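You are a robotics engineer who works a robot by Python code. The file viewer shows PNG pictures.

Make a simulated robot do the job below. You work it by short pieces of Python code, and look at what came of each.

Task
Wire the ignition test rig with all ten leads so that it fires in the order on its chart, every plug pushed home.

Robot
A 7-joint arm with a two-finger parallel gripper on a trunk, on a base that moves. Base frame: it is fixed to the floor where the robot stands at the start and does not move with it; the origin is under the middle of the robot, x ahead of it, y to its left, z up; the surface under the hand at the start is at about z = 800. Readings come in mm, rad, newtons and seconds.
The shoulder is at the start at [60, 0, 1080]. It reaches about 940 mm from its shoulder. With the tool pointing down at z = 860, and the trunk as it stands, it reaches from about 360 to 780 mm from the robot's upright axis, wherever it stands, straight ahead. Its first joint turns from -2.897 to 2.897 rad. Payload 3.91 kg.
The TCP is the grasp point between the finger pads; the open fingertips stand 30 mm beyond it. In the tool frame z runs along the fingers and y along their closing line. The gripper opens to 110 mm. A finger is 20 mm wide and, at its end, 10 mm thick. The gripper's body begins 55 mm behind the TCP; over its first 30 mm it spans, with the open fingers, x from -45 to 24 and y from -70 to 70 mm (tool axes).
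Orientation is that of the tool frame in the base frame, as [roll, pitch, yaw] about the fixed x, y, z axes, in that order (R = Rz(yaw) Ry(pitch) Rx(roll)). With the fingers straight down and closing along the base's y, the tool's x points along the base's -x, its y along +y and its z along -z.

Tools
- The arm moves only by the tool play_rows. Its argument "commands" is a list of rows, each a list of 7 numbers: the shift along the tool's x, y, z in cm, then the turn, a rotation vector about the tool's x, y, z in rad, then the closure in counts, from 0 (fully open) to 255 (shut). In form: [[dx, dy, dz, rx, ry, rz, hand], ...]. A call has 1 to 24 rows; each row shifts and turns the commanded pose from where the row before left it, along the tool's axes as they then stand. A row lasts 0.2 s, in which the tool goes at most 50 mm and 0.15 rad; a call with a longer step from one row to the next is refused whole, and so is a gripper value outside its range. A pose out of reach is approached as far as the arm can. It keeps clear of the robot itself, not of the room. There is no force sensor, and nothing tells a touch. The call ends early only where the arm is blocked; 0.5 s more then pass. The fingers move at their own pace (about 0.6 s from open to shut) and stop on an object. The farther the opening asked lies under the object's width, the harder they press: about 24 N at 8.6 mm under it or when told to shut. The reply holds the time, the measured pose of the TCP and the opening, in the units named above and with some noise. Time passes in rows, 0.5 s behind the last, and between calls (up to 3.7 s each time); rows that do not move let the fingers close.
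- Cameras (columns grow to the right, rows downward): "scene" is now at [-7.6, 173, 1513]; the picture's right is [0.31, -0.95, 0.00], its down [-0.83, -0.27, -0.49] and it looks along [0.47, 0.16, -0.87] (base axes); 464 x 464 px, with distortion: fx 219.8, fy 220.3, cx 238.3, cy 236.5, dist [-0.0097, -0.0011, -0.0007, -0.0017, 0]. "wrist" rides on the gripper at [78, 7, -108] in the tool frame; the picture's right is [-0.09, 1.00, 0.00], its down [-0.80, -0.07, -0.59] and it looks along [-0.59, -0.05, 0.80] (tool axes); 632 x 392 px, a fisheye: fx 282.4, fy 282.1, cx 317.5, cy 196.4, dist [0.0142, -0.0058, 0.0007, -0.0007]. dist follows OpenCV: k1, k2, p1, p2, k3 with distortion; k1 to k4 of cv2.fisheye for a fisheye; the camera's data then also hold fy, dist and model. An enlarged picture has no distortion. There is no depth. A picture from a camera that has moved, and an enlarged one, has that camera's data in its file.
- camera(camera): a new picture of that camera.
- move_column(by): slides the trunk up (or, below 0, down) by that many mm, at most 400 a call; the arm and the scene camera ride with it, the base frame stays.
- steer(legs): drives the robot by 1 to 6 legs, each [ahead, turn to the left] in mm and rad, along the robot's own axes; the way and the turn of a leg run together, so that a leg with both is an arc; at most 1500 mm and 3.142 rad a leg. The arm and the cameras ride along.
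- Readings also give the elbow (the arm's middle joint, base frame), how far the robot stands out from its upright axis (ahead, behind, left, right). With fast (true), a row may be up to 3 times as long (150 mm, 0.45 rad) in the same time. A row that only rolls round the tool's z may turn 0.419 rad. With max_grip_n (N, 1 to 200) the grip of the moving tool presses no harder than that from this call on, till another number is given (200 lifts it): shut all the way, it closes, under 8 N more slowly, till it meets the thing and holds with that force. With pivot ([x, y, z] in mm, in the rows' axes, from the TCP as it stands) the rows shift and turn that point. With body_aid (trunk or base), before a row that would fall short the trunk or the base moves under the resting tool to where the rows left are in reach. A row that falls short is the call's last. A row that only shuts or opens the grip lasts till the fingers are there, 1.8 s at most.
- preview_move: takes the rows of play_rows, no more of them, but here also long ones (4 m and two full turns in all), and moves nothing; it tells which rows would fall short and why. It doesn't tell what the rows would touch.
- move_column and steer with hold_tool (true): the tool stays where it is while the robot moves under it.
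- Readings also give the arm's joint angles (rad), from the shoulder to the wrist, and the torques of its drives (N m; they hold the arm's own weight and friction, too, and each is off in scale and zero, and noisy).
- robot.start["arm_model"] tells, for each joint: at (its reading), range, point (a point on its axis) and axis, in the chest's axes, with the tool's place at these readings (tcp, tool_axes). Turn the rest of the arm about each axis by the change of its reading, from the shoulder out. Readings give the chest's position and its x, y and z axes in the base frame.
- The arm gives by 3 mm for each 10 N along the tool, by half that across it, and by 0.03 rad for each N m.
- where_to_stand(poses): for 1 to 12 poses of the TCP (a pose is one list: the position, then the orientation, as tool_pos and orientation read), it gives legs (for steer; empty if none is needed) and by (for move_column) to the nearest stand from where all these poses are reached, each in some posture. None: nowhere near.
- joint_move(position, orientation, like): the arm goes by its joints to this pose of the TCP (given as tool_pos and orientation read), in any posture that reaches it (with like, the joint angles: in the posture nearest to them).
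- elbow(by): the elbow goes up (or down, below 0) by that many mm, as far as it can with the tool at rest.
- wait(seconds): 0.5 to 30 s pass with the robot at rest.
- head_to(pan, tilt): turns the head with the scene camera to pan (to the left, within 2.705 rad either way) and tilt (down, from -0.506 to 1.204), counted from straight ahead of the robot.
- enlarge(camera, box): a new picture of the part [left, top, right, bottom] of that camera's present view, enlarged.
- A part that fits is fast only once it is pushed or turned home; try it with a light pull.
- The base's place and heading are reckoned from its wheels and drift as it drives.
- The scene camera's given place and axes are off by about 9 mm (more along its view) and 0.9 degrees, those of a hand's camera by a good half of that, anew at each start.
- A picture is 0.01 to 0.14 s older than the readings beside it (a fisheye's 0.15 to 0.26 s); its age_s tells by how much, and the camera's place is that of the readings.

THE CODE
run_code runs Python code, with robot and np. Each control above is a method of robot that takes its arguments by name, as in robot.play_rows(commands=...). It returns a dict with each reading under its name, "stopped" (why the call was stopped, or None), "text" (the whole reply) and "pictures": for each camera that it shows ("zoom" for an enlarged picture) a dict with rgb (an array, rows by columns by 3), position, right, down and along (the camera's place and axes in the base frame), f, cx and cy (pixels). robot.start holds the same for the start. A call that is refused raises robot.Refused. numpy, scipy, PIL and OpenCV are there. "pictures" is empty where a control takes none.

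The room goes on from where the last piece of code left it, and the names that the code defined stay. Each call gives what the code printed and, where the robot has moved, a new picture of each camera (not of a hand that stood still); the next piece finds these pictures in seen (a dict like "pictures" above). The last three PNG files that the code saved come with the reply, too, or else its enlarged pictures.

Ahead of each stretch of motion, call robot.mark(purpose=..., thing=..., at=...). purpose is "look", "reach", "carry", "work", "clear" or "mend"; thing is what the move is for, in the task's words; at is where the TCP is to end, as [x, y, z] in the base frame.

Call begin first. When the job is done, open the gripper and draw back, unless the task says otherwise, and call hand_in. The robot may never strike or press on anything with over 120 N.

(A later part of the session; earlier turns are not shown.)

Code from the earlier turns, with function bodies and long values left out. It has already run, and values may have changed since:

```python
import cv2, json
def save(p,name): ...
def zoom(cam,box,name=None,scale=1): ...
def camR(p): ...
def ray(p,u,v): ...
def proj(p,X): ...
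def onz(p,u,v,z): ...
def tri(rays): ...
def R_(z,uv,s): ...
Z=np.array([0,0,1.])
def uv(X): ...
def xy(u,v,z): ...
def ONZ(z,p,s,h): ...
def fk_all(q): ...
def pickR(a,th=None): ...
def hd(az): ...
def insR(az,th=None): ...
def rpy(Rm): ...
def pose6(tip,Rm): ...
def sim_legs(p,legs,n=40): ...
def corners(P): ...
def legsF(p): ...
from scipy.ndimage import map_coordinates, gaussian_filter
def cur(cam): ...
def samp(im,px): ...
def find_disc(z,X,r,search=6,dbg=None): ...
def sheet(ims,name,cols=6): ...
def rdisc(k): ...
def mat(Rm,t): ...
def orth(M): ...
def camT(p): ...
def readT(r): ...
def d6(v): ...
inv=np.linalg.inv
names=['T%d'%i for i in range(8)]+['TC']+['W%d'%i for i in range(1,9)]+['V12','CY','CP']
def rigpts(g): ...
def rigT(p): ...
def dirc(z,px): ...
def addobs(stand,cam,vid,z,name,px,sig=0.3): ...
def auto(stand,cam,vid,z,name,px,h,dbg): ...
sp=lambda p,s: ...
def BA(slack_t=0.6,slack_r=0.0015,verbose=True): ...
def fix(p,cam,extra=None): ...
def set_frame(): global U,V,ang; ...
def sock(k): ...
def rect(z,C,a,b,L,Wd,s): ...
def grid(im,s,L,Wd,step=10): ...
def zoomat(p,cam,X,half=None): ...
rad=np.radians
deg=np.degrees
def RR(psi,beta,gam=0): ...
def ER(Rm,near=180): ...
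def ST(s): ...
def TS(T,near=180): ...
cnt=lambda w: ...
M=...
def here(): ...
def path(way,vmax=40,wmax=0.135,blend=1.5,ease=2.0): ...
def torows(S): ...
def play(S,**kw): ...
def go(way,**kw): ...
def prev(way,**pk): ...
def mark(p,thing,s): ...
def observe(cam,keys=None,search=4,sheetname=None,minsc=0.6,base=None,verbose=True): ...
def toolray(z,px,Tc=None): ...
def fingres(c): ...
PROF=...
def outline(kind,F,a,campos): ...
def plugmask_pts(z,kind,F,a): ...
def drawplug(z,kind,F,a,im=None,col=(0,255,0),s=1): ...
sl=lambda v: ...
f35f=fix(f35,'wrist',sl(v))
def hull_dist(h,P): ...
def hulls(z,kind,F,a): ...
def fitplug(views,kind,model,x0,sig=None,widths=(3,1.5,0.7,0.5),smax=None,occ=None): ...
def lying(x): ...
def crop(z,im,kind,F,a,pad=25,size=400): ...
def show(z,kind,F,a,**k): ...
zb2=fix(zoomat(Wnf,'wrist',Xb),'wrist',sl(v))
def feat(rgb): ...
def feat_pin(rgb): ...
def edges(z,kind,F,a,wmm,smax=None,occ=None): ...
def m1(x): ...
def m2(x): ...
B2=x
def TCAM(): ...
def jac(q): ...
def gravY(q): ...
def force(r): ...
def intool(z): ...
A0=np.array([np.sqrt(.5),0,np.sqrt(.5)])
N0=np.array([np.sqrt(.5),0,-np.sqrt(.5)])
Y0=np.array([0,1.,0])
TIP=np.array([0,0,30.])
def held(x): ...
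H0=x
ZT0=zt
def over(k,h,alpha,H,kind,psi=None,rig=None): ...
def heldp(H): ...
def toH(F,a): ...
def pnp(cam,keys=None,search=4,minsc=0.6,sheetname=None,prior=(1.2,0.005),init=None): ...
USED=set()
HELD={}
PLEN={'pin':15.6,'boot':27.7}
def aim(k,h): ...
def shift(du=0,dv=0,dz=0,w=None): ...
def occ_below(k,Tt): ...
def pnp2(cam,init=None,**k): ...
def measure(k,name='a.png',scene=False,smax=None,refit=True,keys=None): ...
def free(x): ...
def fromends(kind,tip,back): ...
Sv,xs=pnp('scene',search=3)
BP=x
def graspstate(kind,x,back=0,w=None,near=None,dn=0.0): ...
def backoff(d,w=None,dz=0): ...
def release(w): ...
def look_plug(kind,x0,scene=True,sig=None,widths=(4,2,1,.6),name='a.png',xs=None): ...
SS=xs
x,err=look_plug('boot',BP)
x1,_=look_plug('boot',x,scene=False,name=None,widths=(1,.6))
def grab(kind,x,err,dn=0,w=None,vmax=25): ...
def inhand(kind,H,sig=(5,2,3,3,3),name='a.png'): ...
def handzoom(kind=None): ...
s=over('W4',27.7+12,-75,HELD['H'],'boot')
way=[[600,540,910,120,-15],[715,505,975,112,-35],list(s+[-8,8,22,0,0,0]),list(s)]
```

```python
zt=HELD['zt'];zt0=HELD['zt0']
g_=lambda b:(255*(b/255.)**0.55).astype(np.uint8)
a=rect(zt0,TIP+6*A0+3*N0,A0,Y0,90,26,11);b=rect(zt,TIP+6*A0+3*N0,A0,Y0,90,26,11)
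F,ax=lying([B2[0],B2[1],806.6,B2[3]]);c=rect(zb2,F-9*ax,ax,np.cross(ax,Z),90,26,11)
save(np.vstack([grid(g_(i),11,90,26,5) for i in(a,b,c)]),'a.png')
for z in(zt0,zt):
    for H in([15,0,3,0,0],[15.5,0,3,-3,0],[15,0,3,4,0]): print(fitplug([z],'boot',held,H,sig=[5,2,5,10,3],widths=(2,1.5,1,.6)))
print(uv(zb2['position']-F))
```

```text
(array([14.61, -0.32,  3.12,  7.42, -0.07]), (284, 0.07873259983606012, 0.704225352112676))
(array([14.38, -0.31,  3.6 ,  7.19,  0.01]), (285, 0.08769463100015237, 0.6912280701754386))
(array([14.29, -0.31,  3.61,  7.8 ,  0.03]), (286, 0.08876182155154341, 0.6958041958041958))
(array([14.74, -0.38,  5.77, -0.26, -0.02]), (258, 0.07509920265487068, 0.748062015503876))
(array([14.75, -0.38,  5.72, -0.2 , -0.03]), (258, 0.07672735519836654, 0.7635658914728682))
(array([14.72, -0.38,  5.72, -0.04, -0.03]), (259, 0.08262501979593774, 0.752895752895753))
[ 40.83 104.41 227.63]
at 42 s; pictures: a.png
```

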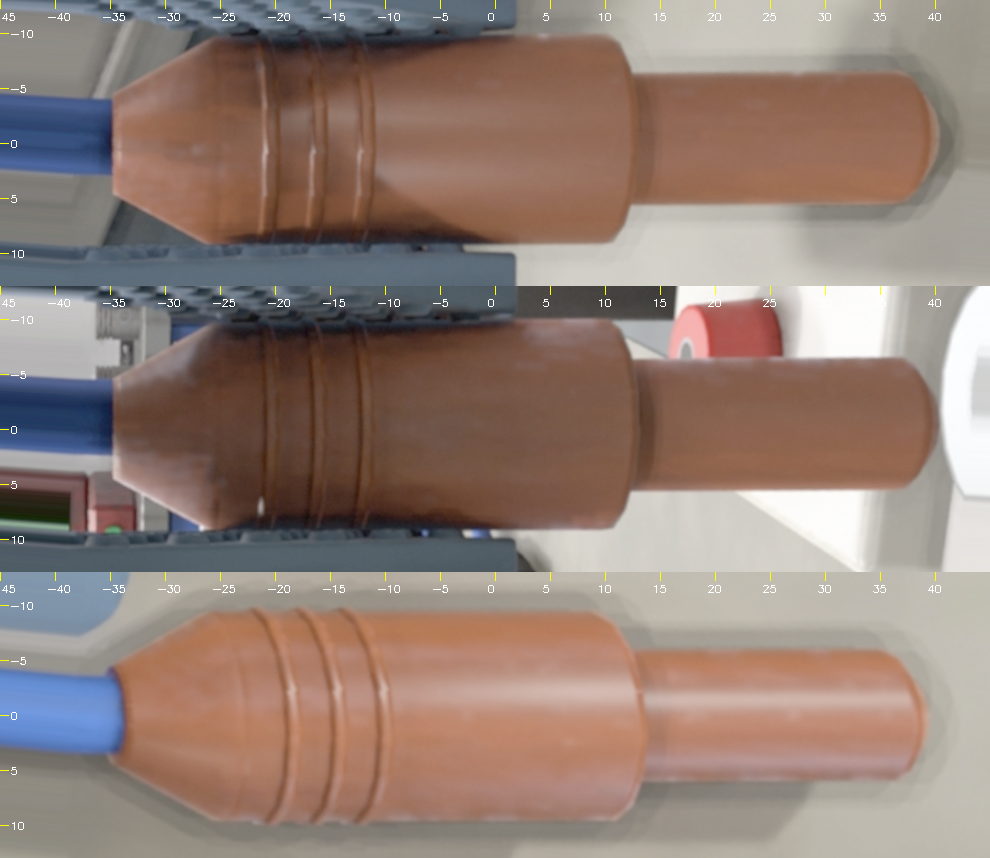

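```python
def isplug(kind,j,c):
    c=c+4;s=c.sum(-1);rg=(c[...,0]-c[...,1])/s;gb=(c[...,1]-c[...,2])/s;rb=(c[...,0]-c[...,2])/s
    if kind=='boot': return (rg>0.09)&(gb>0.005)
    if kind=='pin': return (rb>0.14) if j==0 else ((s<260)&(np.abs(rb)<0.075))
    if kind=='ban': return np.ones(s.shape,bool) if j==0 else rg>0.2
def edges(z,kind,F,a,wmm,smax=None,occ=None):
    hs=hulls(z,kind,F,a);ppm=z['f']/((F-z['position'])@z['along']);out=[]
    if '_r' not in z: z['_f']=feat(z['rgb']);z['_fp']=feat_pin(z['rgb']);z['_r']=gaussian_filter(z['rgb'].astype(np.float32),(.8,.8,0))
    smax=smax or PROF[kind][-1][0]-2;p0,p1=proj(z,[F,F-a*smax]);ax=(p1-p0)/np.linalg.norm(p1-p0)**2
    for j,h in enumerate(hs):
        im=z['_fp'] if(j==0 and kind=='pin') else z['_f']
        hh=np.vstack([h,h[:1]]);L=np.r_[0,np.cumsum(np.linalg.norm(np.diff(hh,axis=0),axis=1))];s=np.arange(0,L[-1],0.5*ppm)
        f=lambda s:np.stack([np.interp(s%L[-1],L,hh[:,0]),np.interp(s%L[-1],L,hh[:,1])],1)
        P=f(s);t=f(s+.5)-f(s-.5);t/=np.linalg.norm(t,axis=1)[:,None];n=np.stack([t[:,1],-t[:,0]],1)
        if ((P-h.mean(0))*n).sum()<0:n=-n
        ok=(hull_dist(hs[1-j],P)>0.7*ppm)&((P-p0)@ax<1)&(P.min(1)>3)&(P.max(1)<im.shape[0]-4)
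        if occ is not None: ok&=~occ(z,P)
        P,n=P[ok],n[ok]
        if not len(P): out.append(P);continue
        k=int(max(0.45*ppm,3)*4);r=np.arange(-int((wmm*ppm+1)*4)-k,int((wmm*ppm+1)*4)+k+1)/4;Q=(P[:,None]+n[:,None]*r[None,:,None]).reshape(-1,2)
        v=samp(im,Q).reshape(len(P),len(r),3);c=samp(z['_r'],Q).reshape(len(P),len(r),3)
        g=np.linalg.norm(gaussian_filter(np.gradient(v,axis=1),(0,1.5,0)),axis=2)*4
        cl=isplug(kind,j,c);valid=np.zeros_like(cl);valid[:,k:-k]=cl[:,:-2*k]&(~cl[:,2*k:] if not(kind=='ban' and j==0) else True)
        g=g*valid;i=g.argmax(1);good=g.max(1)>1.2;E=[]
        for q in np.where(good)[0]:
            seg=c[q,i[q]-k:i[q]+k+1];d=seg[-1]-seg[0]
            if np.linalg.norm(d)<10: continue
            tt=(seg-seg[0])@d/(d@d);E.append(P[q]+n[q]*(r[i[q]-k]+(1-np.clip(tt,0,1)).sum()/4-0.125))
        out.append(np.array(E).reshape(-1,2))
    return out,ppm
RIB={'boot':(18,32,9.5),'pin':(17.5,30,7.7)}
def ribtilt(z,kind,F,a):
    """pitch error (deg, tip toward camera +) read from the bow of the ribs"""
    s0,s1,r=RIB[kind];v=z['position']-F;e1=v-a*(v@a);e1/=np.linalg.norm(e1);e2=np.cross(a,e1)
    th=rad(np.arange(-62,63,2));s=np.arange(s0,s1,0.04);P=F-a*s[None,:,None]+r*(np.cos(th)[:,None,None]*e1+np.sin(th)[:,None,None]*e2)
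    I=np.log(samp(z['rgb'].astype(np.float32),proj(z,P.reshape(-1,3))).sum(1)+10).reshape(len(th),len(s));I=gaussian_filter(I,(1,2))-gaussian_filter(I,(1,18));I/=I.std(1,keepdims=True)
    best=max(((np.mean([np.interp(s+r*np.tan(rad(p))*(np.cos(t)-1),s,i) for t,i in zip(th,I)],0)[25:-25].std(),p) for p in np.arange(-14,14.1,.25)))
    return best[1],round(float(best[0]),2)
def m2(x):
    PROF['boot']=[(-x[4],x[8]),(-x[4]+x[9],x[5]),(0,x[5]),(0.01,x[6]),(x[7],x[6]),(x[7]+x[10],4.2)];return lying(np.r_[x[:2],806.0,x[3]])
x,e=fitplug([zb2],'boot',m2,np.r_[B2,1.5,10],sig=[9,9,1,20,3,1,1,3,1,1,2],widths=(1.5,1,.6));print(x,e);F,a=m2(x);print('rib check',ribtilt(zb2,'boot',F,a));PLEN['boot']=x[4]
x,e=fitplug([f35f],'pin',m1,[502.9,103.7,0,270,15.6,3.3,7.7,29],sig=[9,9,1,20,2,1,1,2],widths=(1.5,.7,.5));print(x,e);F,a=m1(x);print('rib check',ribtilt(f35f,'pin',F,a));PLEN['pin']=x[4]
for z in(zt0,zt):
    x,e=fitplug([z],'boot',held,[15,0,4,2,0],sig=[5,2,5,10,3],widths=(2,1.5,1,.6));print(x,e,ribtilt(z,'boot',*held(x)))
x,e=fitplug([ZT0],'pin',held,H0,sig=[5,2,5,10,3],widths=(1.5,1,.6));print('pin',x,e,ribtilt(ZT0,'pin',*held(x)),H0)
Sv,xs=pnp('scene',search=3);zs=fix(zoomat(Sv,'scene',HELD['Fw'],20),'scene',xs)
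def retool(z,Tt): q=dict(z);T=inv(Tt)@camT(z);q['position']=T[:3,3];q['right'],q['down'],q['along']=T[:3,0],T[:3,1],T[:3,2];return q
zst=retool(zs,HELD['Tt'])
x,e=fitplug([zt,zst],'boot',held,[15,0,4,2,0],sig=[5,2,5,10,3],widths=(3,2,1.5,1,.6));print('joint',x,e)
save(np.hstack([show(zt,'boot',*held(x),size=500),show(zst,'boot',*held(x),size=500)]),'a.png')
```

```text
[462.34  42.58  -0.   269.98  27.64   5.89   9.37  34.54   4.05   1.44   9.75] (298, 0.03340332513150868, 0.8557046979865772)
rib check (np.float64(1.0), 0.94)
[502.95 103.59   0.   270.08  15.51   3.34   7.75  28.84] (141, 0.017107236000640617, 0.9432624113475178)
rib check (np.float64(0.0), 1.03)
[14.31 -0.26  4.22  6.29 -0.15] (289, 0.07716687645696894, 0.7577854671280276) (np.float64(-6.75), 0.8)
[16.34 -0.28  2.14  2.63 -0.51] (258, 0.09654844133155555, 0.6511627906976745) (np.float64(0.0), 0.78)
pin [14.21 -0.71 -9.21  5.68  0.74] (191, 0.12310017034048606, 0.643979057591623) (np.float64(-3.5), 0.88) [11.66 -0.19 -2.14  0.04 -0.27]
pnp scene ['T0', 'T1', 'T3', 'T4', 'T5', 'T6', 'T7', 'TC', 'W5', 'W6', 'W7', 'W8', 'V12', 'CY', 'CP'] med 0.11 max 0.21 slack [-0.12 -0.28 -0.32] [-0.53 -0.44  0.21]
joint [15.8  -0.28  3.61  0.94 -0.44] (319, 0.10009386067958406, 0.6081504702194357)
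at 42 s; pictures: a.png
```

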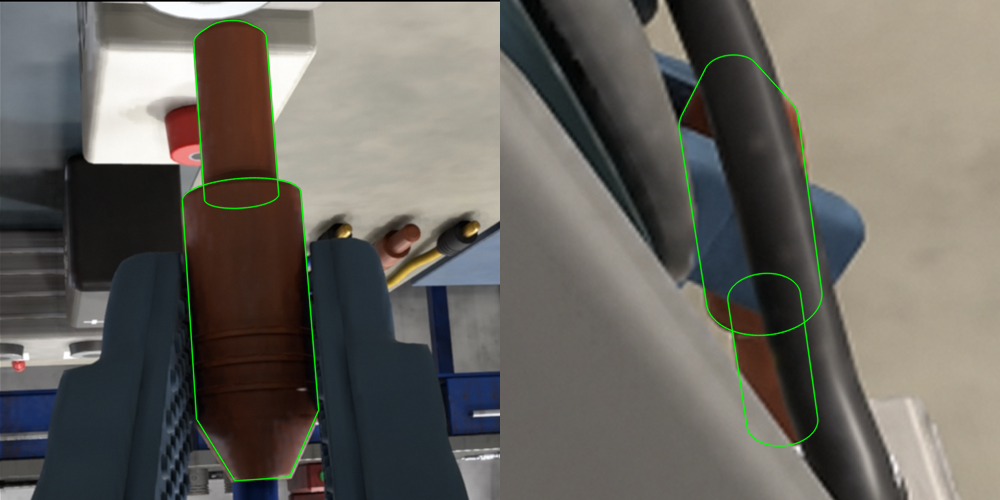

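```python
def ends(z,kind,F,a,w=2.5):
    """offsets along the axis (mm) of the seen tip and of the seen cable joint from the model"""
    im=gaussian_filter(z['rgb'].astype(np.float32),(.8,.8,0));v=z['position']-F;e1=v-a*(v@a);e1/=np.linalg.norm(e1);e2=np.cross(a,e1);pr=PROF[kind]
    def cross(P0,isin,wd):
        t=np.arange(-w-.6,w+.6,0.03);c=np.mean([samp(im,proj(z,P0+y*e2+t[:,None]*a)) for y in np.linspace(-wd,wd,7)],0);k=18
        cl=isin(c);g=np.linalg.norm(np.gradient(feat(c[None])[0],axis=0),axis=1);val=np.zeros(len(t));val[k:-k]=g[k:-k]*(cl[:-2*k]!=cl[2*k:])
        if val.max()==0: val[k:-k]=g[k:-k]
        i=val.argmax();seg=c[i-k:i+k+1];d=seg[-1]-seg[0];tt=np.clip((seg-seg[0])@d/(d@d),0,1);return t[i-k]+(1-tt).sum()*0.03-0.015
    rg=[F-a*s+r*e1 for s,r in pr[:3]]+[F-a*s-r*e1 for s,r in pr[:3]];ax=proj(z,F+a)[0]-proj(z,F)[0];P=rg[int(np.argmax(proj(z,rg)@ax))]
    Q=F-a*pr[-1][0]+CABR[kind]*e1
    return cross(P,lambda c:isplug(kind,0,c),0.5),cross(Q,lambda c:isplug(kind,1,c),1.0)
CABR={'pin':3.8,'boot':3.8,'ban':2.5}
PROF['pin']=[(-15.5,1.7),(-14.9,2.4),(-13.5,3.34),(0,3.34),(0.01,7.7),(28.9,7.7),(38.9,4.1)];PLEN['pin']=15.5
for n,z,kind,(F,a) in[('pin lying far',f35f,'pin',lying([502.95,103.5,804.3,270.08])),('pin hand0',ZT0,'pin',held(H0)),('boot lying',zb2,'boot',lying([462.34,42.58,806,269.98])),('boot hand0',zt0,'boot',held([15.7,-.28,3.9,2,-.2])),('boot hand',zt,'boot',held([15.7,-.28,3.9,2,-.2]))]:
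    e=ends(z,kind,F,a);print(n,np.array(e),'length error %.2f'%(e[0]-e[1]))
print(PROF['boot'])
```

```text
pin lying far [-0.57  0.77] length error -1.34
pin hand0 [-0.46  0.76] length error -1.23
boot lying [-0.03  0.15] length error -0.17
boot hand0 [-0.58 -0.17] length error -0.41
boot hand [ 0.18 -0.19] length error 0.38
[(np.float64(-27.63520394446641), np.float64(4.054091747347328)), (np.float64(-26.191773894118043), np.float64(5.888023933642252)), (0, np.float64(5.888023933642252)), (0.01, np.float64(9.367274614784762)), (np.float64(34.53639371049427), np.float64(9.367274614784762)), (np.float64(44.28411812758884), 4.2)]
at 42 s; pictures: none, as the robot has not moved
```

```python
REF={'pin':(-0.5,0.77),'boot':(-0.03,0.15)}
def gauge(zt,kind,H,wn=0.5,tip=True,occ=None):
    """in-hand pose: sideways by outline, along by cable joint, depth of tip by apparent length (share wn as shift, rest as tilt)"""
    H=np.array(H,float)
    for it in range(4):
        if it in(0,2):
            f=lambda y:held([H[0]+y[2],y[0],H[2],H[3],y[1]]);y,q=fitplug([zt],kind,f,[H[1],H[4],0],sig=[1,2,3],widths=(2,1,.6) if it==0 else (.6,),occ=occ);H[1],H[4]=y[:2];H[0]+=y[2]*(it==0)
        e=np.array(ends(zt,kind,*held(H)))-REF[kind];H[0]+=e[1]
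        if tip:
            F,a=held(H);P=F+a*PLEN[kind]-TCAM()[:3,3];dn=(e[0]-e[1])*(-P@N0)/(P@A0);Lp=PLEN[kind]+19
            H[2]+=wn*dn+(1-wn)*dn*19/Lp;H[3]+=deg((1-wn)*dn/Lp)
    print('in hand',H,'tip n %.2f'%(H[2]+PLEN[kind]*np.tan(rad(H[3]))),'left',e,q[1:]);return H
def measure(k,name='a.png',scene=False,tip=True,keys=None,wn=0.0,regauge=True):
    kind=HELD['kind'];Wv,x=pnp2('wrist',keys=keys,init=HELD.get('slack'));HELD['slack']=x;Tt=camT(Wv)@inv(TCAM());zt=handzoom()
    if regauge: HELD['H']=gauge(zt,kind,HELD['H'],wn,tip,occ=None if tip else occ_below(k,Tt))
    F,a=held(HELD['H']);Fw=Tt[:3,:3]@F+Tt[:3,3];aw=Tt[:3,:3]@a;off=uv(Fw+PLEN[kind]*aw-sock(k))
    print('tool-cmd',TS(Tt,M['psi'])-here(),'\ntip-sock',off,'face-sock',uv(Fw-sock(k)),'lean deg',deg(uv(aw)[:2]),'F',force(M['last']))
    HELD.update(Tt=Tt,off=off,Fw=Fw,aw=aw,zt=zt)
    ims=[show(zt,kind,F,a,pad=60)]
    if scene:
        Sv,xs=pnp('scene',search=4);zs=fix(zoomat(Sv,'scene',Fw,20),'scene',xs);ims.append(show(zs,kind,Fw,aw,pad=40))
    if name: save(np.hstack(ims),name)
    return off
HELD['H']=gauge(zt,'boot',[15.7,-.28,3.9,2,-.2])
s=aim('W4',3);print(s-here())
r=go([list(s)],vmax=12);measure('W4',scene=True,regauge=False)
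```

```text
in hand [15.38 -0.3   4.7   2.7  -0.16] tip n 6.01 left [0. 0.] (0.17889870735598523, 0.5201612903225806)
[-1.63 -5.47 -8.35 -0.   -2.02 -0.08]
rows 3 cmd [762.86 427.71 922.29 105.   -48.02  -0.18] meas-cmd [ 0.33  0.04  0.45 -0.06  0.    0.08] w 18.5 q [-0.54  1.04 -0.35  1.17 -0.61  1.11  1.96] chest z 1080.7
pnp wrist ['T0', 'T1', 'W1', 'W2', 'W3', 'W4'] med 0.03 max 0.07 slack [ 2.46  0.25 -2.29] [ 9.67 -0.07 -3.14]
tool-cmd [ 2.04  3.74 -0.39  0.08  0.47  0.19] 
tip-sock [-0.05 -0.45  3.11] face-sock [ 0.05 -0.5  30.74] lean deg [-0.2  0.1] F [-2.25 -0.91  0.3 ]
pnp scene ['T0', 'T1', 'T3', 'T4', 'T5', 'T6', 'T7', 'TC', 'W5', 'W6', 'W7', 'W8', 'V12', 'CY', 'CP'] med 0.12 max 0.28 slack [-0.16 -0.14 -0.11] [-0.33 -0.46  0.31]
at 43 s; pictures: scene, wrist, a.png
```

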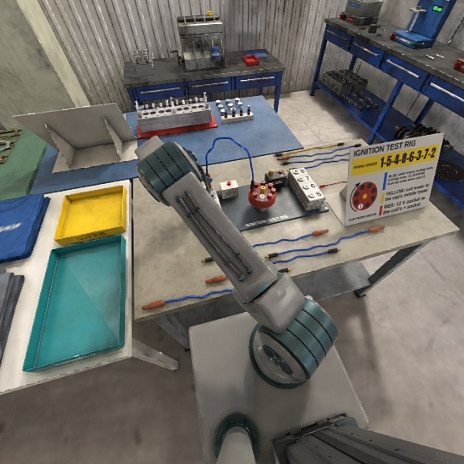

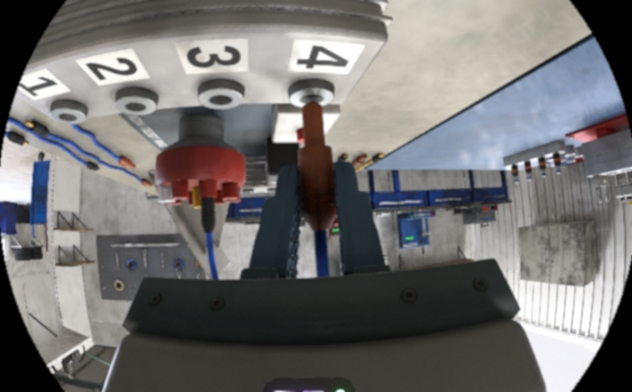

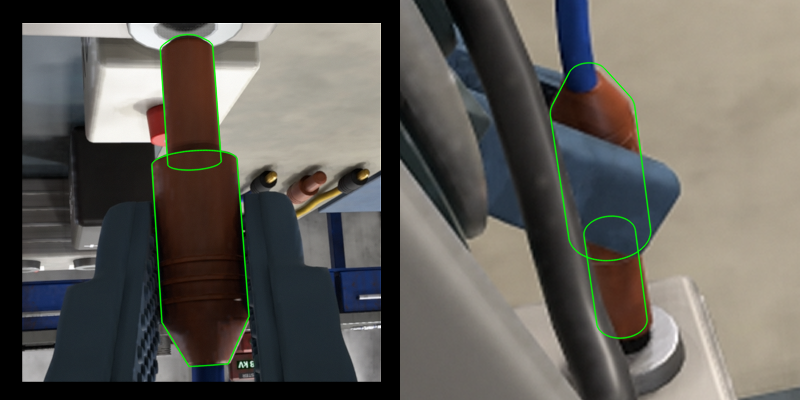

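```python
Sv,xs=pnp('scene',search=3);zs=fix(zoomat(Sv,'scene',HELD['Fw'],20),'scene',xs);zst=retool(zs,HELD['Tt']);Hc=HELD['H']
f=lambda y:held(Hc+[-0.1*y[0],0,y[0],y[1],0])
y,e=fitplug([zst],'boot',f,[-.5,0],sig=[2,1],widths=(1.5,1,.8));print(y,e)
HELD['H']=toH(*f(y));e=np.array(ends(HELD['zt'],'boot',*held(HELD['H'])));print(HELD['H'],e)
REF['boot']=(0.15+(e[0]-e[1]),0.15)
F,a=held(HELD['H']);Tt=HELD['Tt'];o=uv(Tt[:3,:3]@(F+a*PLEN['boot'])+Tt[:3,3]-sock('W4'));print(o)
mark('work','push the boot into well 4',shift(-o[0],-o[1],-34))
r=play(np.array([shift(-o[0],-o[1],d) for d in(-1,-4,-8,-14,-20)]))
measure('W4',scene=True,regauge=False)
```

```text
pnp scene ['T0', 'T1', 'T3', 'T4', 'T5', 'T6', 'T7', 'TC', 'W5', 'W6', 'W7', 'W8', 'V12', 'CY', 'CP'] med 0.12 max 0.28 slack [-0.17 -0.13 -0.13] [-0.33 -0.45  0.29]
[-0.32 -1.81] (142, 0.5877264395883951, 0.3873239436619718)
[15.41 -0.3   4.38  0.89 -0.16] [0.07 0.1 ]
[ 0.26 -1.6   3.1 ]
rows 5 cmd [762.6  429.31 902.29 105.   -48.02  -0.18] meas-cmd [-0.17  0.08  2.33 -0.04 -0.46 -0.19] w 18.3 q [-0.55  1.07 -0.35  1.17 -0.61  1.09  1.98] chest z 1080.7
pnp wrist ['W1', 'W2', 'W3'] med 0.01 max 0.05 slack [ 1.95  1.86 -2.06] [ 5.03 -1.44 -1.58]
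tool-cmd [ 1.46  3.58  4.05  0.03 -0.07 -0.22] 
tip-sock [ -0.17  -0.47 -12.48] face-sock [-0.56  0.52 15.14] lean deg [ 0.8  -2.06] F [ 0.98 -1.78  4.06]
pnp scene ['T0', 'T1', 'T3', 'T4', 'T5', 'T6', 'T7', 'TC', 'W3', 'W4', 'W5', 'W6', 'W7', 'W8', 'V12', 'CY', 'CP'] med 0.13 max 0.25 slack [-0.19 -0.55 -0.12] [-0.79 -0.37 -0.22]
at 45 s; pictures: scene, wrist, a.png
```

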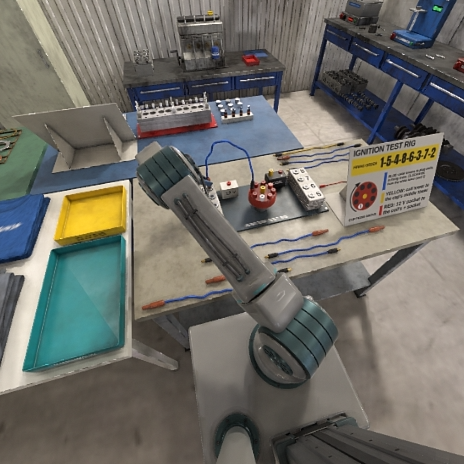

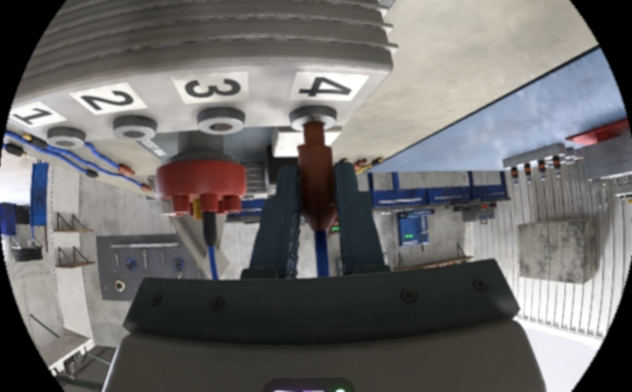

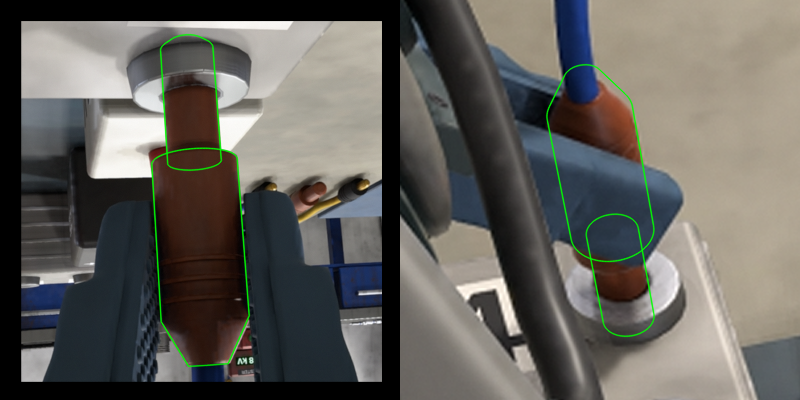

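```python
r=play(np.array([shift(0,0,d) for d in(-5,-11,-15.5,-17.5)]))
USED.add('W4');measure('W4',scene=True,regauge=False)
zz=zoom('wrist',[280,110,350,180],'b.png')
```

```text
rows 4 cmd [762.6  429.31 884.79 105.   -48.02  -0.18] meas-cmd [-1.14 -0.91  8.93 -0.04 -0.46 -0.19] w 18.3 q [-0.55  1.1  -0.35  1.16 -0.61  1.08  1.99] chest z 1080.4
pnp wrist ['W1', 'W2', 'W3'] med 0.02 max 0.04 slack [ 1.86  0.28 -3.18] [ 9.37 -0.5  -0.81]
tool-cmd [ 1.8   3.7   7.75  0.07  0.05 -0.17] 
tip-sock [  0.11  -0.27 -26.28] face-sock [-0.24  0.67  1.34] lean deg [ 0.72 -1.95] F [-1.18 -1.66 16.49]
pnp scene ['T0', 'T1', 'T3', 'T4', 'T5', 'T6', 'T7', 'TC', 'W2', 'W3', 'W5', 'W6', 'W7', 'W8', 'V12', 'CY', 'CP'] med 0.12 max 0.28 slack [-0.13 -0.37 -0.19] [-0.67 -0.37 -0.14]
at 46 s; pictures: scene, wrist, a.png, b.png
```

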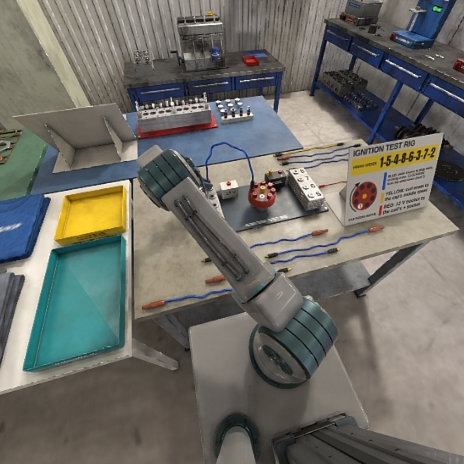

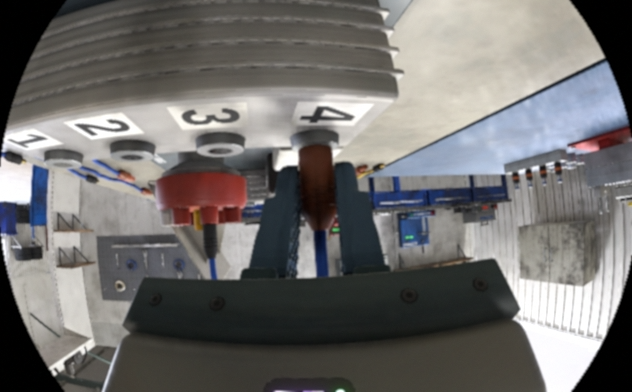

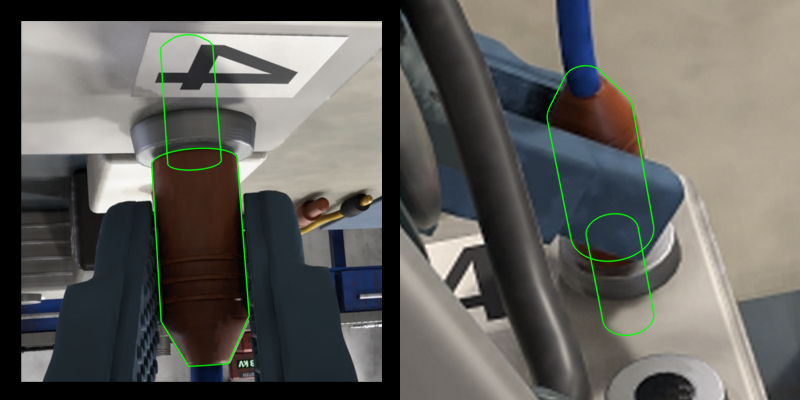

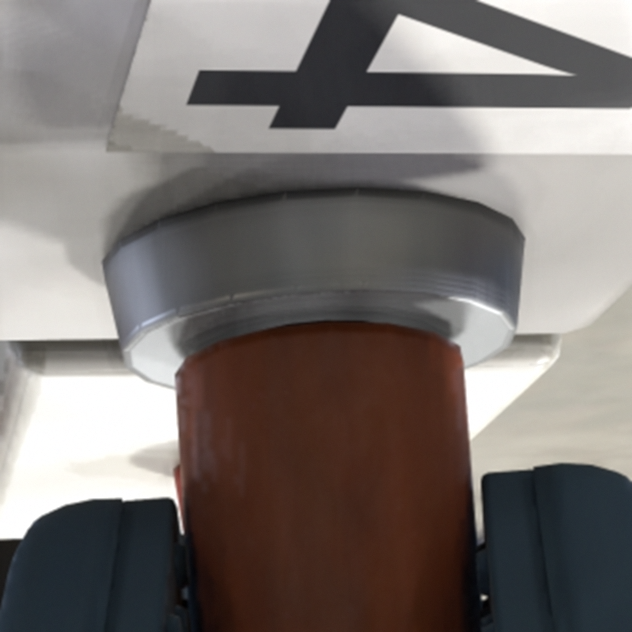

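```python
r=play(np.array([shift(0,0,-3)]))
measure('W4',scene=False,regauge=False,name=None)
zz2=zoom('wrist',[280,110,350,180]);save(np.hstack([zz['rgb'][150:450,60:570],zz2['rgb'][150:450,60:570]]),'a.png')
```

```text
rows 1 cmd [762.6  429.31 881.79 105.   -48.02  -0.18] meas-cmd [-1.14 -1.02 11.79  0.06 -0.63 -0.37] w 18.2 q [-0.55  1.1  -0.36  1.16 -0.61  1.07  2.  ] chest z 1080.4
pnp wrist ['W1', 'W2', 'W3'] med 0.02 max 0.02 slack [ 3.14 -0.39 -3.51] [12.14  1.15 -5.16]
tool-cmd [ 1.74  3.53  9.41  0.1   0.09 -0.23] 
tip-sock [  0.08  -0.41 -27.62] face-sock [-0.29  0.51 -0.  ] lean deg [ 0.77 -1.9 ] F [ 0.83 -1.79 20.16]
at 46 s; pictures: scene, wrist, a.png
```

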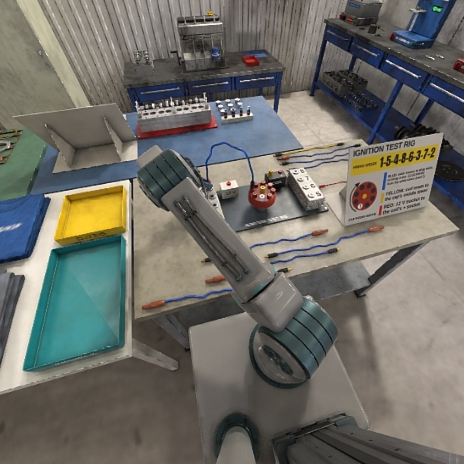

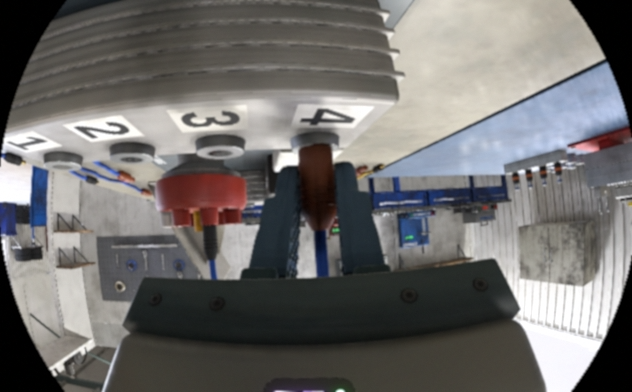

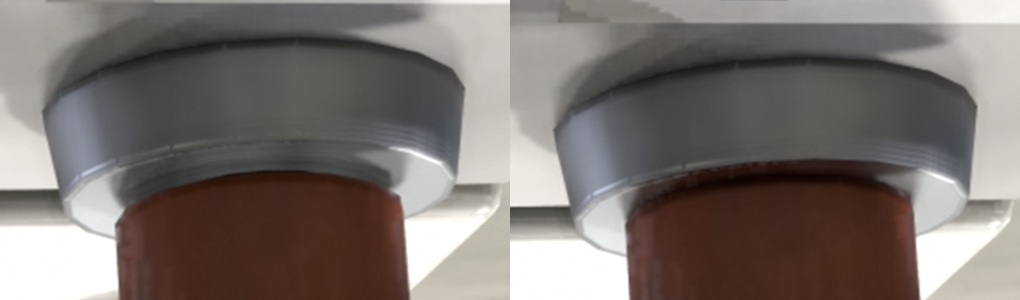

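```python
mark('work','light pull on the boot',shift(0,0,12.3))
r=play(np.array([shift(0,0,7),shift(0,0,12.3)]))
measure('W4',scene=False,regauge=False,name=None)
zz3=zoom('wrist',[280,110,350,180]);save(np.hstack([zz2['rgb'][150:450,60:570],zz3['rgb'][150:450,60:570]]),'a.png')
zs=zoom('scene',[190,125,330,265],'b.png',1.5)
```

```text
rows 2 cmd [762.6  429.31 894.09 105.   -48.02  -0.18] meas-cmd [-1.   -1.19 -0.59 -0.03 -0.17  0.  ] w 18.3 q [-0.55  1.09 -0.35  1.16 -0.61  1.07  1.99] chest z 1079.9
pnp wrist ['W1', 'W3'] med 0.00 max 0.00 slack [ 2.84 -0.47 -2.32] [10.18 -1.07  1.98]
tool-cmd [ 1.75  2.88 -3.14 -0.    0.29 -0.22] 
tip-sock [  0.04  -0.91 -27.86] face-sock [-0.3  -0.09 -0.24] lean deg [ 0.7  -1.71] F [ 1.55 -3.45 -3.22]
at 47 s; pictures: scene, wrist, a.png, b.png
```

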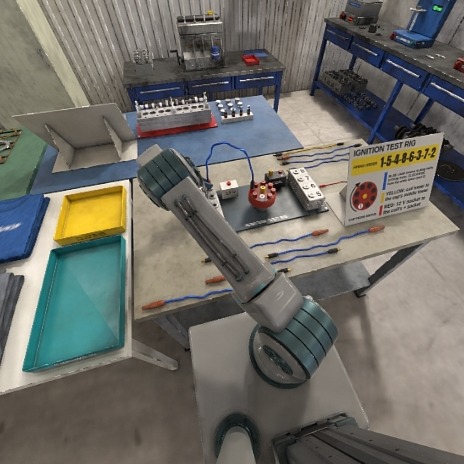

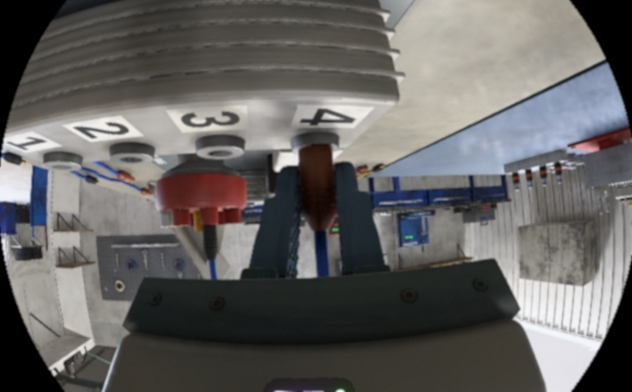

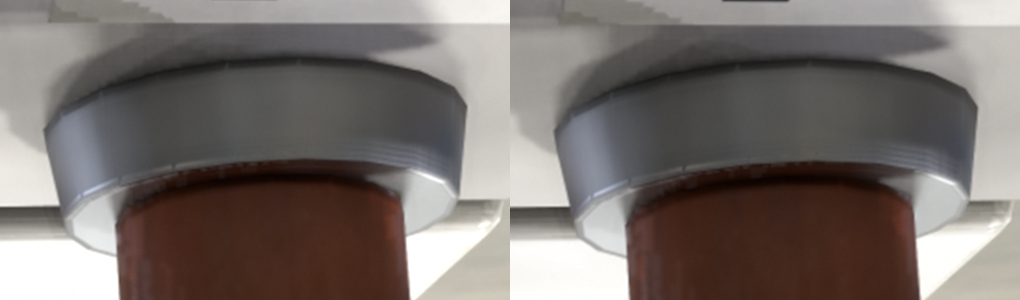

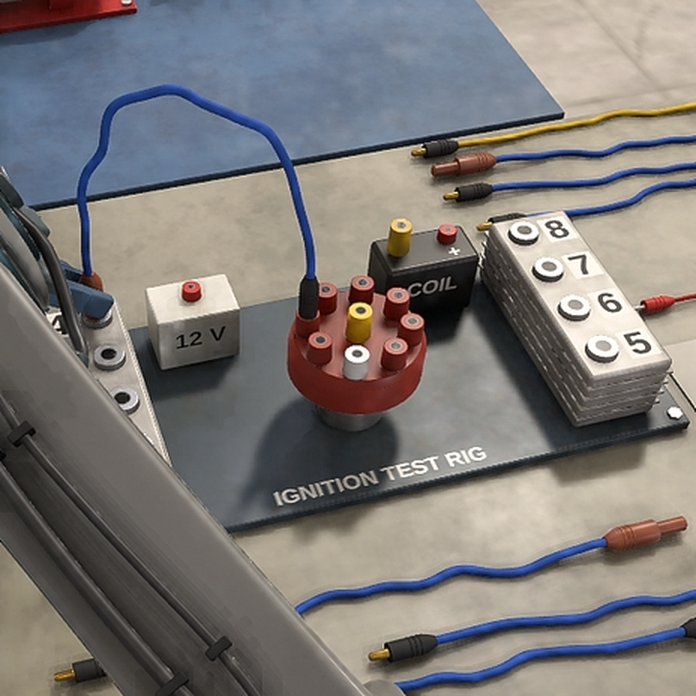

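```python
print({k:uv(sock(k)).round(0).tolist() for k in names})
X4=np.array([369.7,29.0,804.3,269.1,0])
g=graspstate('pin',X4,near=270);g[2]=868;print(g)
way=[list(backoff(55,27)),[600,540,1010,135,-30,0,30],[440,270,1010,220,15,0,32],list(g)]
prev(way)
mark('clear','boot in well 4',backoff(55))
s=shift(0,0,-2.7,27);play(np.array([s,s]))
mark('reach','black plug of the second blue lead',g)
r=go(way)
```

```text
{'T0': [621.0, 252.0, 911.0], 'T1': [644.0, 275.0, 911.0], 'T2': [676.0, 275.0, 911.0], 'T3': [699.0, 252.0, 911.0], 'T4': [699.0, 220.0, 911.0], 'T5': [676.0, 197.0, 911.0], 'T6': [644.0, 197.0, 911.0], 'T7': [621.0, 220.0, 911.0], 'TC': [660.0, 236.0, 918.0], 'W1': [607.0, 436.0, 876.0], 'W2': [659.0, 436.0, 876.0], 'W3': [711.0, 436.0, 876.0], 'W4': [764.0, 436.0, 876.0], 'W5': [607.0, 36.0, 876.0], 'W6': [659.0, 36.0, 876.0], 'W7': [711.0, 36.0, 876.0], 'W8': [764.0, 36.0, 876.0], 'V12': [776.0, 348.0, 874.0], 'CY': [778.0, 153.0, 896.0], 'CP': [780.0, 105.0, 879.0]}
[369.89  41.   868.   269.1   45.     0.    32.  ]
24 every row is in reach
rows 2 cmd [762.6  429.31 891.39 105.   -48.02  -0.18] meas-cmd [-0.35  0.33  2.11  0.13 -0.17 -0.04] w 27.1 q [-0.55  1.09 -0.35  1.16 -0.61  1.08  1.99] chest z 1080.1
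rows 29 cmd [369.89  41.   868.   269.1   45.     0.  ] meas-cmd [-0.11 -0.78  2.86 -0.15 -0.08  0.06] w 31.0 q [ 0.26  0.6  -0.33  2.43 -2.06  0.56 -0.04] chest z 1079.8
at 54 s; pictures: scene, wrist
```

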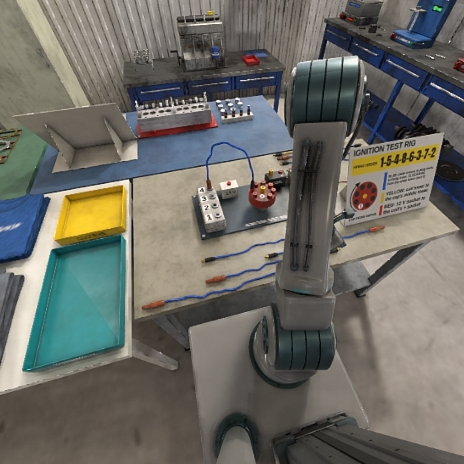

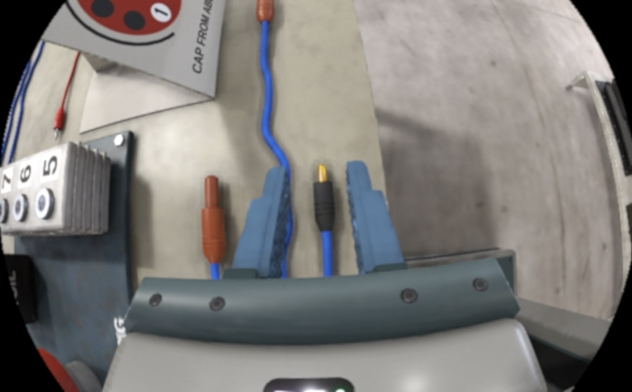

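```python
def look_lying(kind,x0,name='a.png',widths=(4,2,1,.6),dip=0):
    Wv=fix(cur('wrist'),'wrist');Tt=camT(Wv)@inv(TCAM());F,a=free(x0);z=fix(zoomat(Wv,'wrist',F-5*a,50 if kind!='boot' else 58),'wrist');x=np.array(x0,float)
    for it in range(4):
        if it<3:
            y,q=fitplug([z],kind,lambda y:free([y[0],y[1],x[2],y[2],x[4]]),x[[0,1,3]],widths=widths if it==0 else (.6,));x[[0,1,3]]=y
        F,a=free(x);e=np.array(ends(z,kind,F,a))-REF0[kind];Lt=PLEN[kind]+PROF[kind][-1][0]
        F=F+(z['position']-F)*(e[0]-e[1])/Lt+a*e.mean();x[:3]=uv(F)
    err=TS(Tt,M['psi'])-here();print('plug',x,q,e,'tool-cmd',err)
    if name: save(show(z,kind,*free(x),pad=120,size=500),name)
    return x,err,Wv
REF0={'pin':(-0.57,0.77),'boot':(-0.03,0.15)}
x,err,Wv=look_lying('pin',X4)
print([uv(onz(Wv,*p,x[2]-4)) for p in[(288,175),(289,200),(289,225)]])
```

```text
plug [368.95  31.65 804.97 268.84   0.  ] (150, 0.027712874781569766, 0.84) [ 0.02 -0.01] tool-cmd [-0.16  0.58  1.01 -0.22 -0.11  0.04]
[array([396.54,  21.25, 800.97]), array([397.08,  41.82, 800.97]), array([398.52,  61.8 , 800.97])]
at 54 s; pictures: a.png
```

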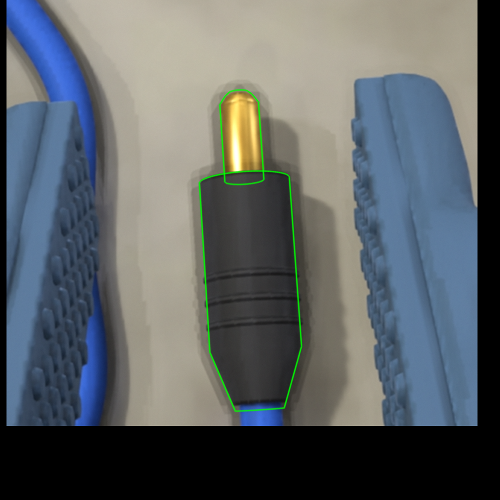

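```python
def grab(kind,x,err,dn=0,w=None,vmax=25):
    g=graspstate(kind,x,dn=dn,w=w);g[:3]-=err[:3];S=path([list(g)],vmax=vmax);S[1:,6]=g[6];c=g.copy();c[6]=0
    r=play(np.vstack([S,c]));print('F',force(r));return r
def inhand(kind,H,name='a.png',wn=0.8):
    HELD.clear();HELD['kind']=kind;zt=handzoom();H=gauge(zt,kind,H,wn);HELD.update(H=H,H0=H,zt0=zt)
    if name: save(show(zt,kind,*held(H),size=400),name)
r=grab('pin',x,err,dn=2.0,w=24)
inhand('pin',[12,0,-2,0,0])
```

```text
rows 6 cmd [369.35  43.07 805.96 268.84  45.     0.  ] meas-cmd [-0.21 -1.35  4.    0.07 -0.08  0.15] w 14.1 q [ 0.33  0.79 -0.23  2.4  -2.21  0.66  0.18] chest z 1079.8
F [-1.22  0.17  1.16]
in hand [13.02 -0.19 -2.55 -0.2  -0.48] tip n -2.60 left [0. 0.] (0.08595948889677833, 0.7088607594936709)
at 56 s; pictures: scene, wrist, a.png
```

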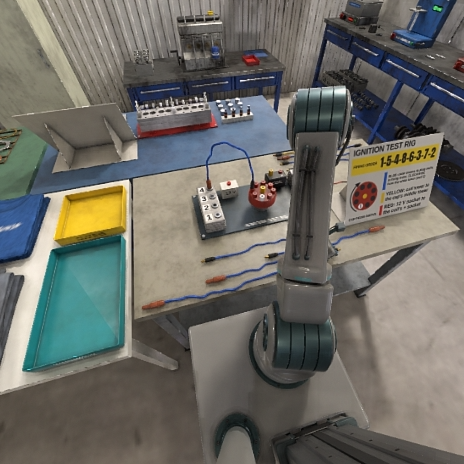

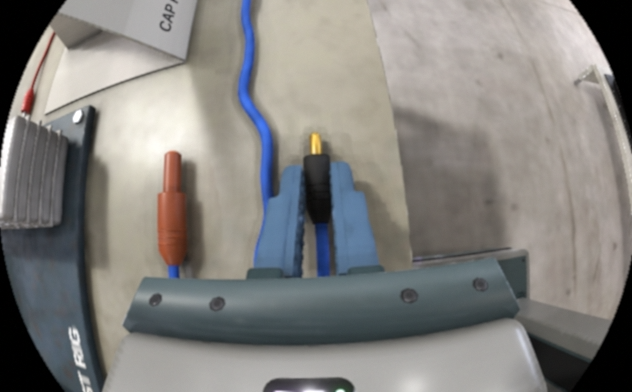

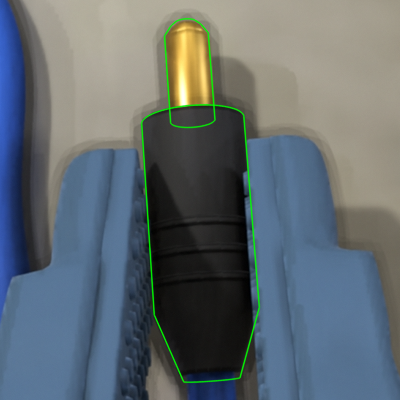

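```python
s=over('T5',15.5+9,22,HELD['H'],'pin');print(s)
way=[[378,55,880,266,35],[540,150,1005,228,-18],list(s+[-12,-4,25,2,2,0]),list(s)]
prev(way)
mark('carry','black plug of the second blue lead to the tower for well 3',s)
r=go(way)
measure('T5',scene=True)
zs=zoom('scene',[170,130,330,290],'b.png',1.5)
```

```text
[673.78 195.95 948.28 202.   -44.8   -0.48]
18 every row is in reach
rows 18 cmd [673.78 195.95 948.28 202.   -44.8   -0.48] meas-cmd [-0.41 -0.67 -0.04 -0.14 -0.06  0.01] w 14.1 q [ 1.04  0.72  0.69  1.89  0.83  0.28 -1.75] chest z 1080.1
pnp wrist ['T0', 'T1', 'T3', 'T4', 'T5', 'T6', 'T7', 'TC', 'W1', 'W2', 'W3', 'W6', 'W7', 'W8', 'CY', 'CP'] med 0.04 max 0.18 slack [ 0.22 -1.62 -0.27] [ 2.64  2.73 -1.81]
in hand [13.37 -0.23 -2.09  1.18 -0.16] tip n -1.77 left [0. 0.] (0.06924689702824324, 0.7)
tool-cmd [ 0.41  1.03 -0.58  0.14  0.07  0.09] 
tip-sock [-0.4   0.72  8.08] face-sock [-0.02  0.81 23.57] lean deg [-1.43 -0.33] F [-0.38  0.1  -0.89]
pnp scene ['T0', 'T1', 'T3', 'T4', 'T5', 'T6', 'T7', 'TC', 'W1', 'W2', 'W3', 'V12'] med 0.12 max 0.19 slack [ 0.21  0.59 -0.13] [ 0.31 -0.7  -0.51]
at 61 s; pictures: scene, wrist, a.png, b.png
```

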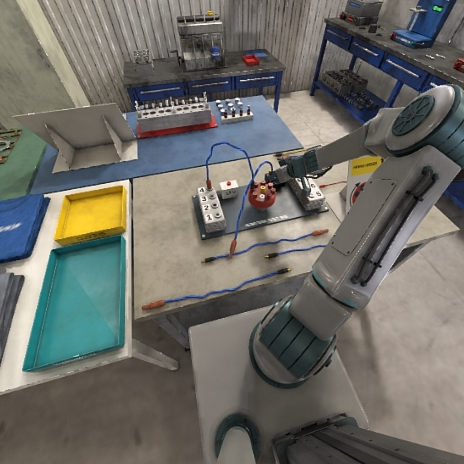

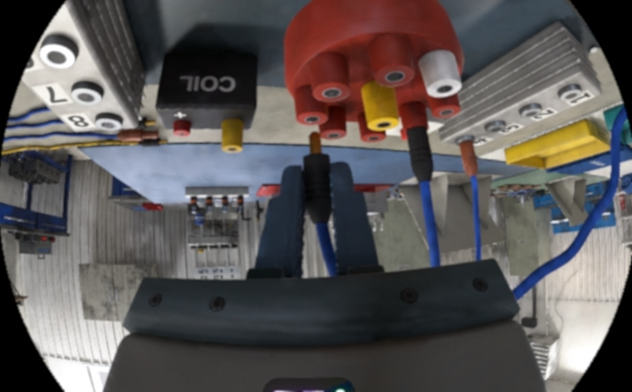

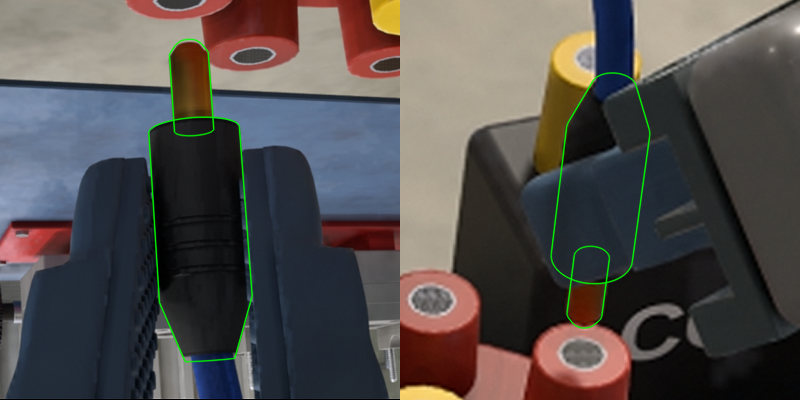

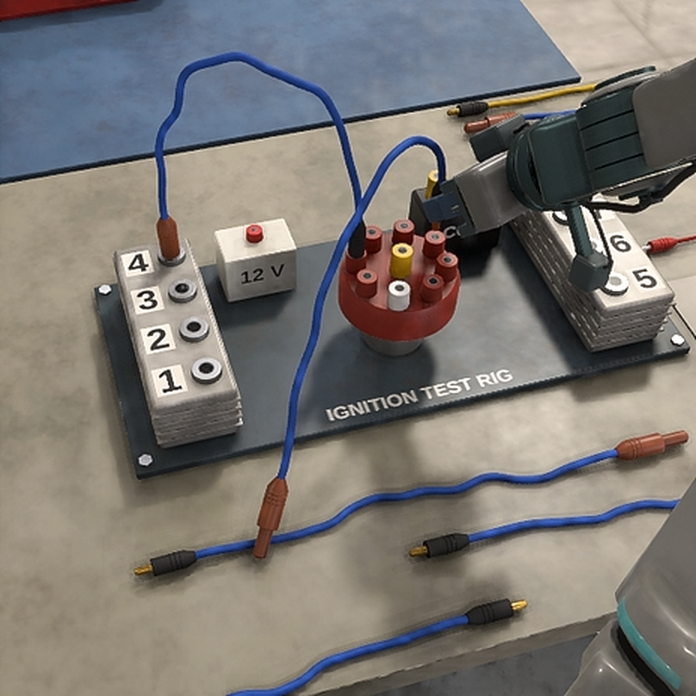

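```python
def at_cmd(s,dz): t=np.r_[s[:6],M['w']];t[2]+=dz;return t
def enter(k,depth=7):
    h=HELD['off'][2];s=aim(k,0);HELD['s0']=s;HELD['free']=TS(HELD['Tt'],M['psi'])-here()
    mark('work',f'push the plug into {NICE(k)}',at_cmd(s,-PLEN[HELD['kind']]))
    hs=[h*0.7]+([h*0.45] if h>7 else [])+[min(2.0,h*0.3),-1.5,-depth*0.6,-depth]
    play(np.array([at_cmd(s,x) for x in hs]));USED.add(k)
    return measure(k,regauge=False,name=None)[2]<-2.5
def seat(k,over=5.5):
    L=PLEN[HELD['kind']];s=HELD['s0'];z0=here()[2]-s[2];z1=-L-over;n=int(np.ceil((z0-z1)/5.5))
    play(np.array([at_cmd(s,z0+(z1-z0)*f) for f in np.sin(np.linspace(0,1,n+2)[1:]*np.pi/2)]));return seated(k)
def seated(k,name='a.png'):
    kind=HELD['kind'];zt=handzoom();e=ends(zt,kind,*held(HELD['H']))[1]-REF[kind][1];print('slip %.2f'%e);HELD['H'][0]+=e
    measure(k,regauge=False,name=None);Tt=HELD['Tt'];F=held(HELD['H'])[0];Wv=intool(cur('wrist'));c=proj(Wv,F)[0]
    zz=zoom('wrist',[int(c[0])-30,int(c[1])-32,int(c[0])+30,int(c[1])+28]);im=(255*(zz['rgb'][110:470]/255.)**0.7).astype(np.uint8)
    HELD.setdefault('pics',[]).append(cv2.resize(im,None,fx=.6,fy=.6,interpolation=cv2.INTER_AREA));save(np.hstack(HELD['pics'][-3:]),name)
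    return (HELD['Fw']-sock(k))[2]
def tug(k,d=2.2):
    s=HELD['s0'];L=PLEN[HELD['kind']];t=at_cmd(s,0);t[2]=here()[2]+(TS(HELD['Tt'],M['psi'])-here()-HELD['free'])[2]+d
    mark('work',f'light pull on the plug in {NICE(k)}',t);m_=t.copy();m_[2]=(t[2]*0.6+here()[2]*0.4)
    play(np.array([m_,t]));HELD['d']=d;return seated(k)
FIRE=dict(zip(['T%d'%i for i in range(8)],[1,5,4,8,6,3,7,2]))
def NICE(k): return f'the tower for well {FIRE[k]}' if k in FIRE else {'TC':"the cap's middle tower",'V12':'the 12 V socket','CY':'the coil tower','CP':"the coil's + socket"}.get(k,'well '+k[1:])
if enter('T5'): print('gap',seat('T5',5.5))
```

```text
rows 6 cmd [673.46 195.07 933.15 202.   -46.25  -0.25] meas-cmd [-1.8  -0.48  3.62  0.05 -0.05 -0.05] w 14.1 q [ 1.09  0.79  0.76  1.91  0.84  0.22 -1.83] chest z 1080.9
pnp wrist ['T0', 'T1', 'T3', 'T4', 'T6', 'T7', 'TC', 'W1', 'W2', 'W3', 'W6', 'W7', 'W8', 'CY', 'CP'] med 0.06 max 0.18 slack [0.17 1.58 0.98] [ 4.16  0.99 -3.37]
tool-cmd [-0.13  0.8   2.38  0.14  0.06  0.08] 
tip-sock [-0.53 -0.21 -4.05] face-sock [-0.54 -0.22 11.45] lean deg [0.01 0.02] F [-3.15  1.21  2.31]
rows 4 cmd [673.46 195.07 919.15 202.   -46.25  -0.25] meas-cmd [-0.63  0.64  6.69  0.11 -0.5   0.11] w 14.1 q [ 1.12  0.83  0.8   1.91  0.84  0.18 -1.86] chest z 1080.9
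slip 0.01
pnp wrist ['T0', 'T1', 'T3', 'T6', 'T7', 'TC', 'W1', 'W2', 'W3', 'W6', 'W7', 'W8', 'CY', 'CP'] med 0.04 max 0.30 slack [-0.65 -0.51  1.36] [ 5.62  0.57 -1.36]
tool-cmd [-0.24  0.79  4.67  0.17 -0.33  0.16] 
tip-sock [ -0.44  -0.19 -15.74] face-sock [-0.55 -0.21 -0.24] lean deg [0.41 0.08] F [-0.62  1.9  11.64]
gap -0.24345647460518194
at 64 s; pictures: scene, wrist, a.png
```

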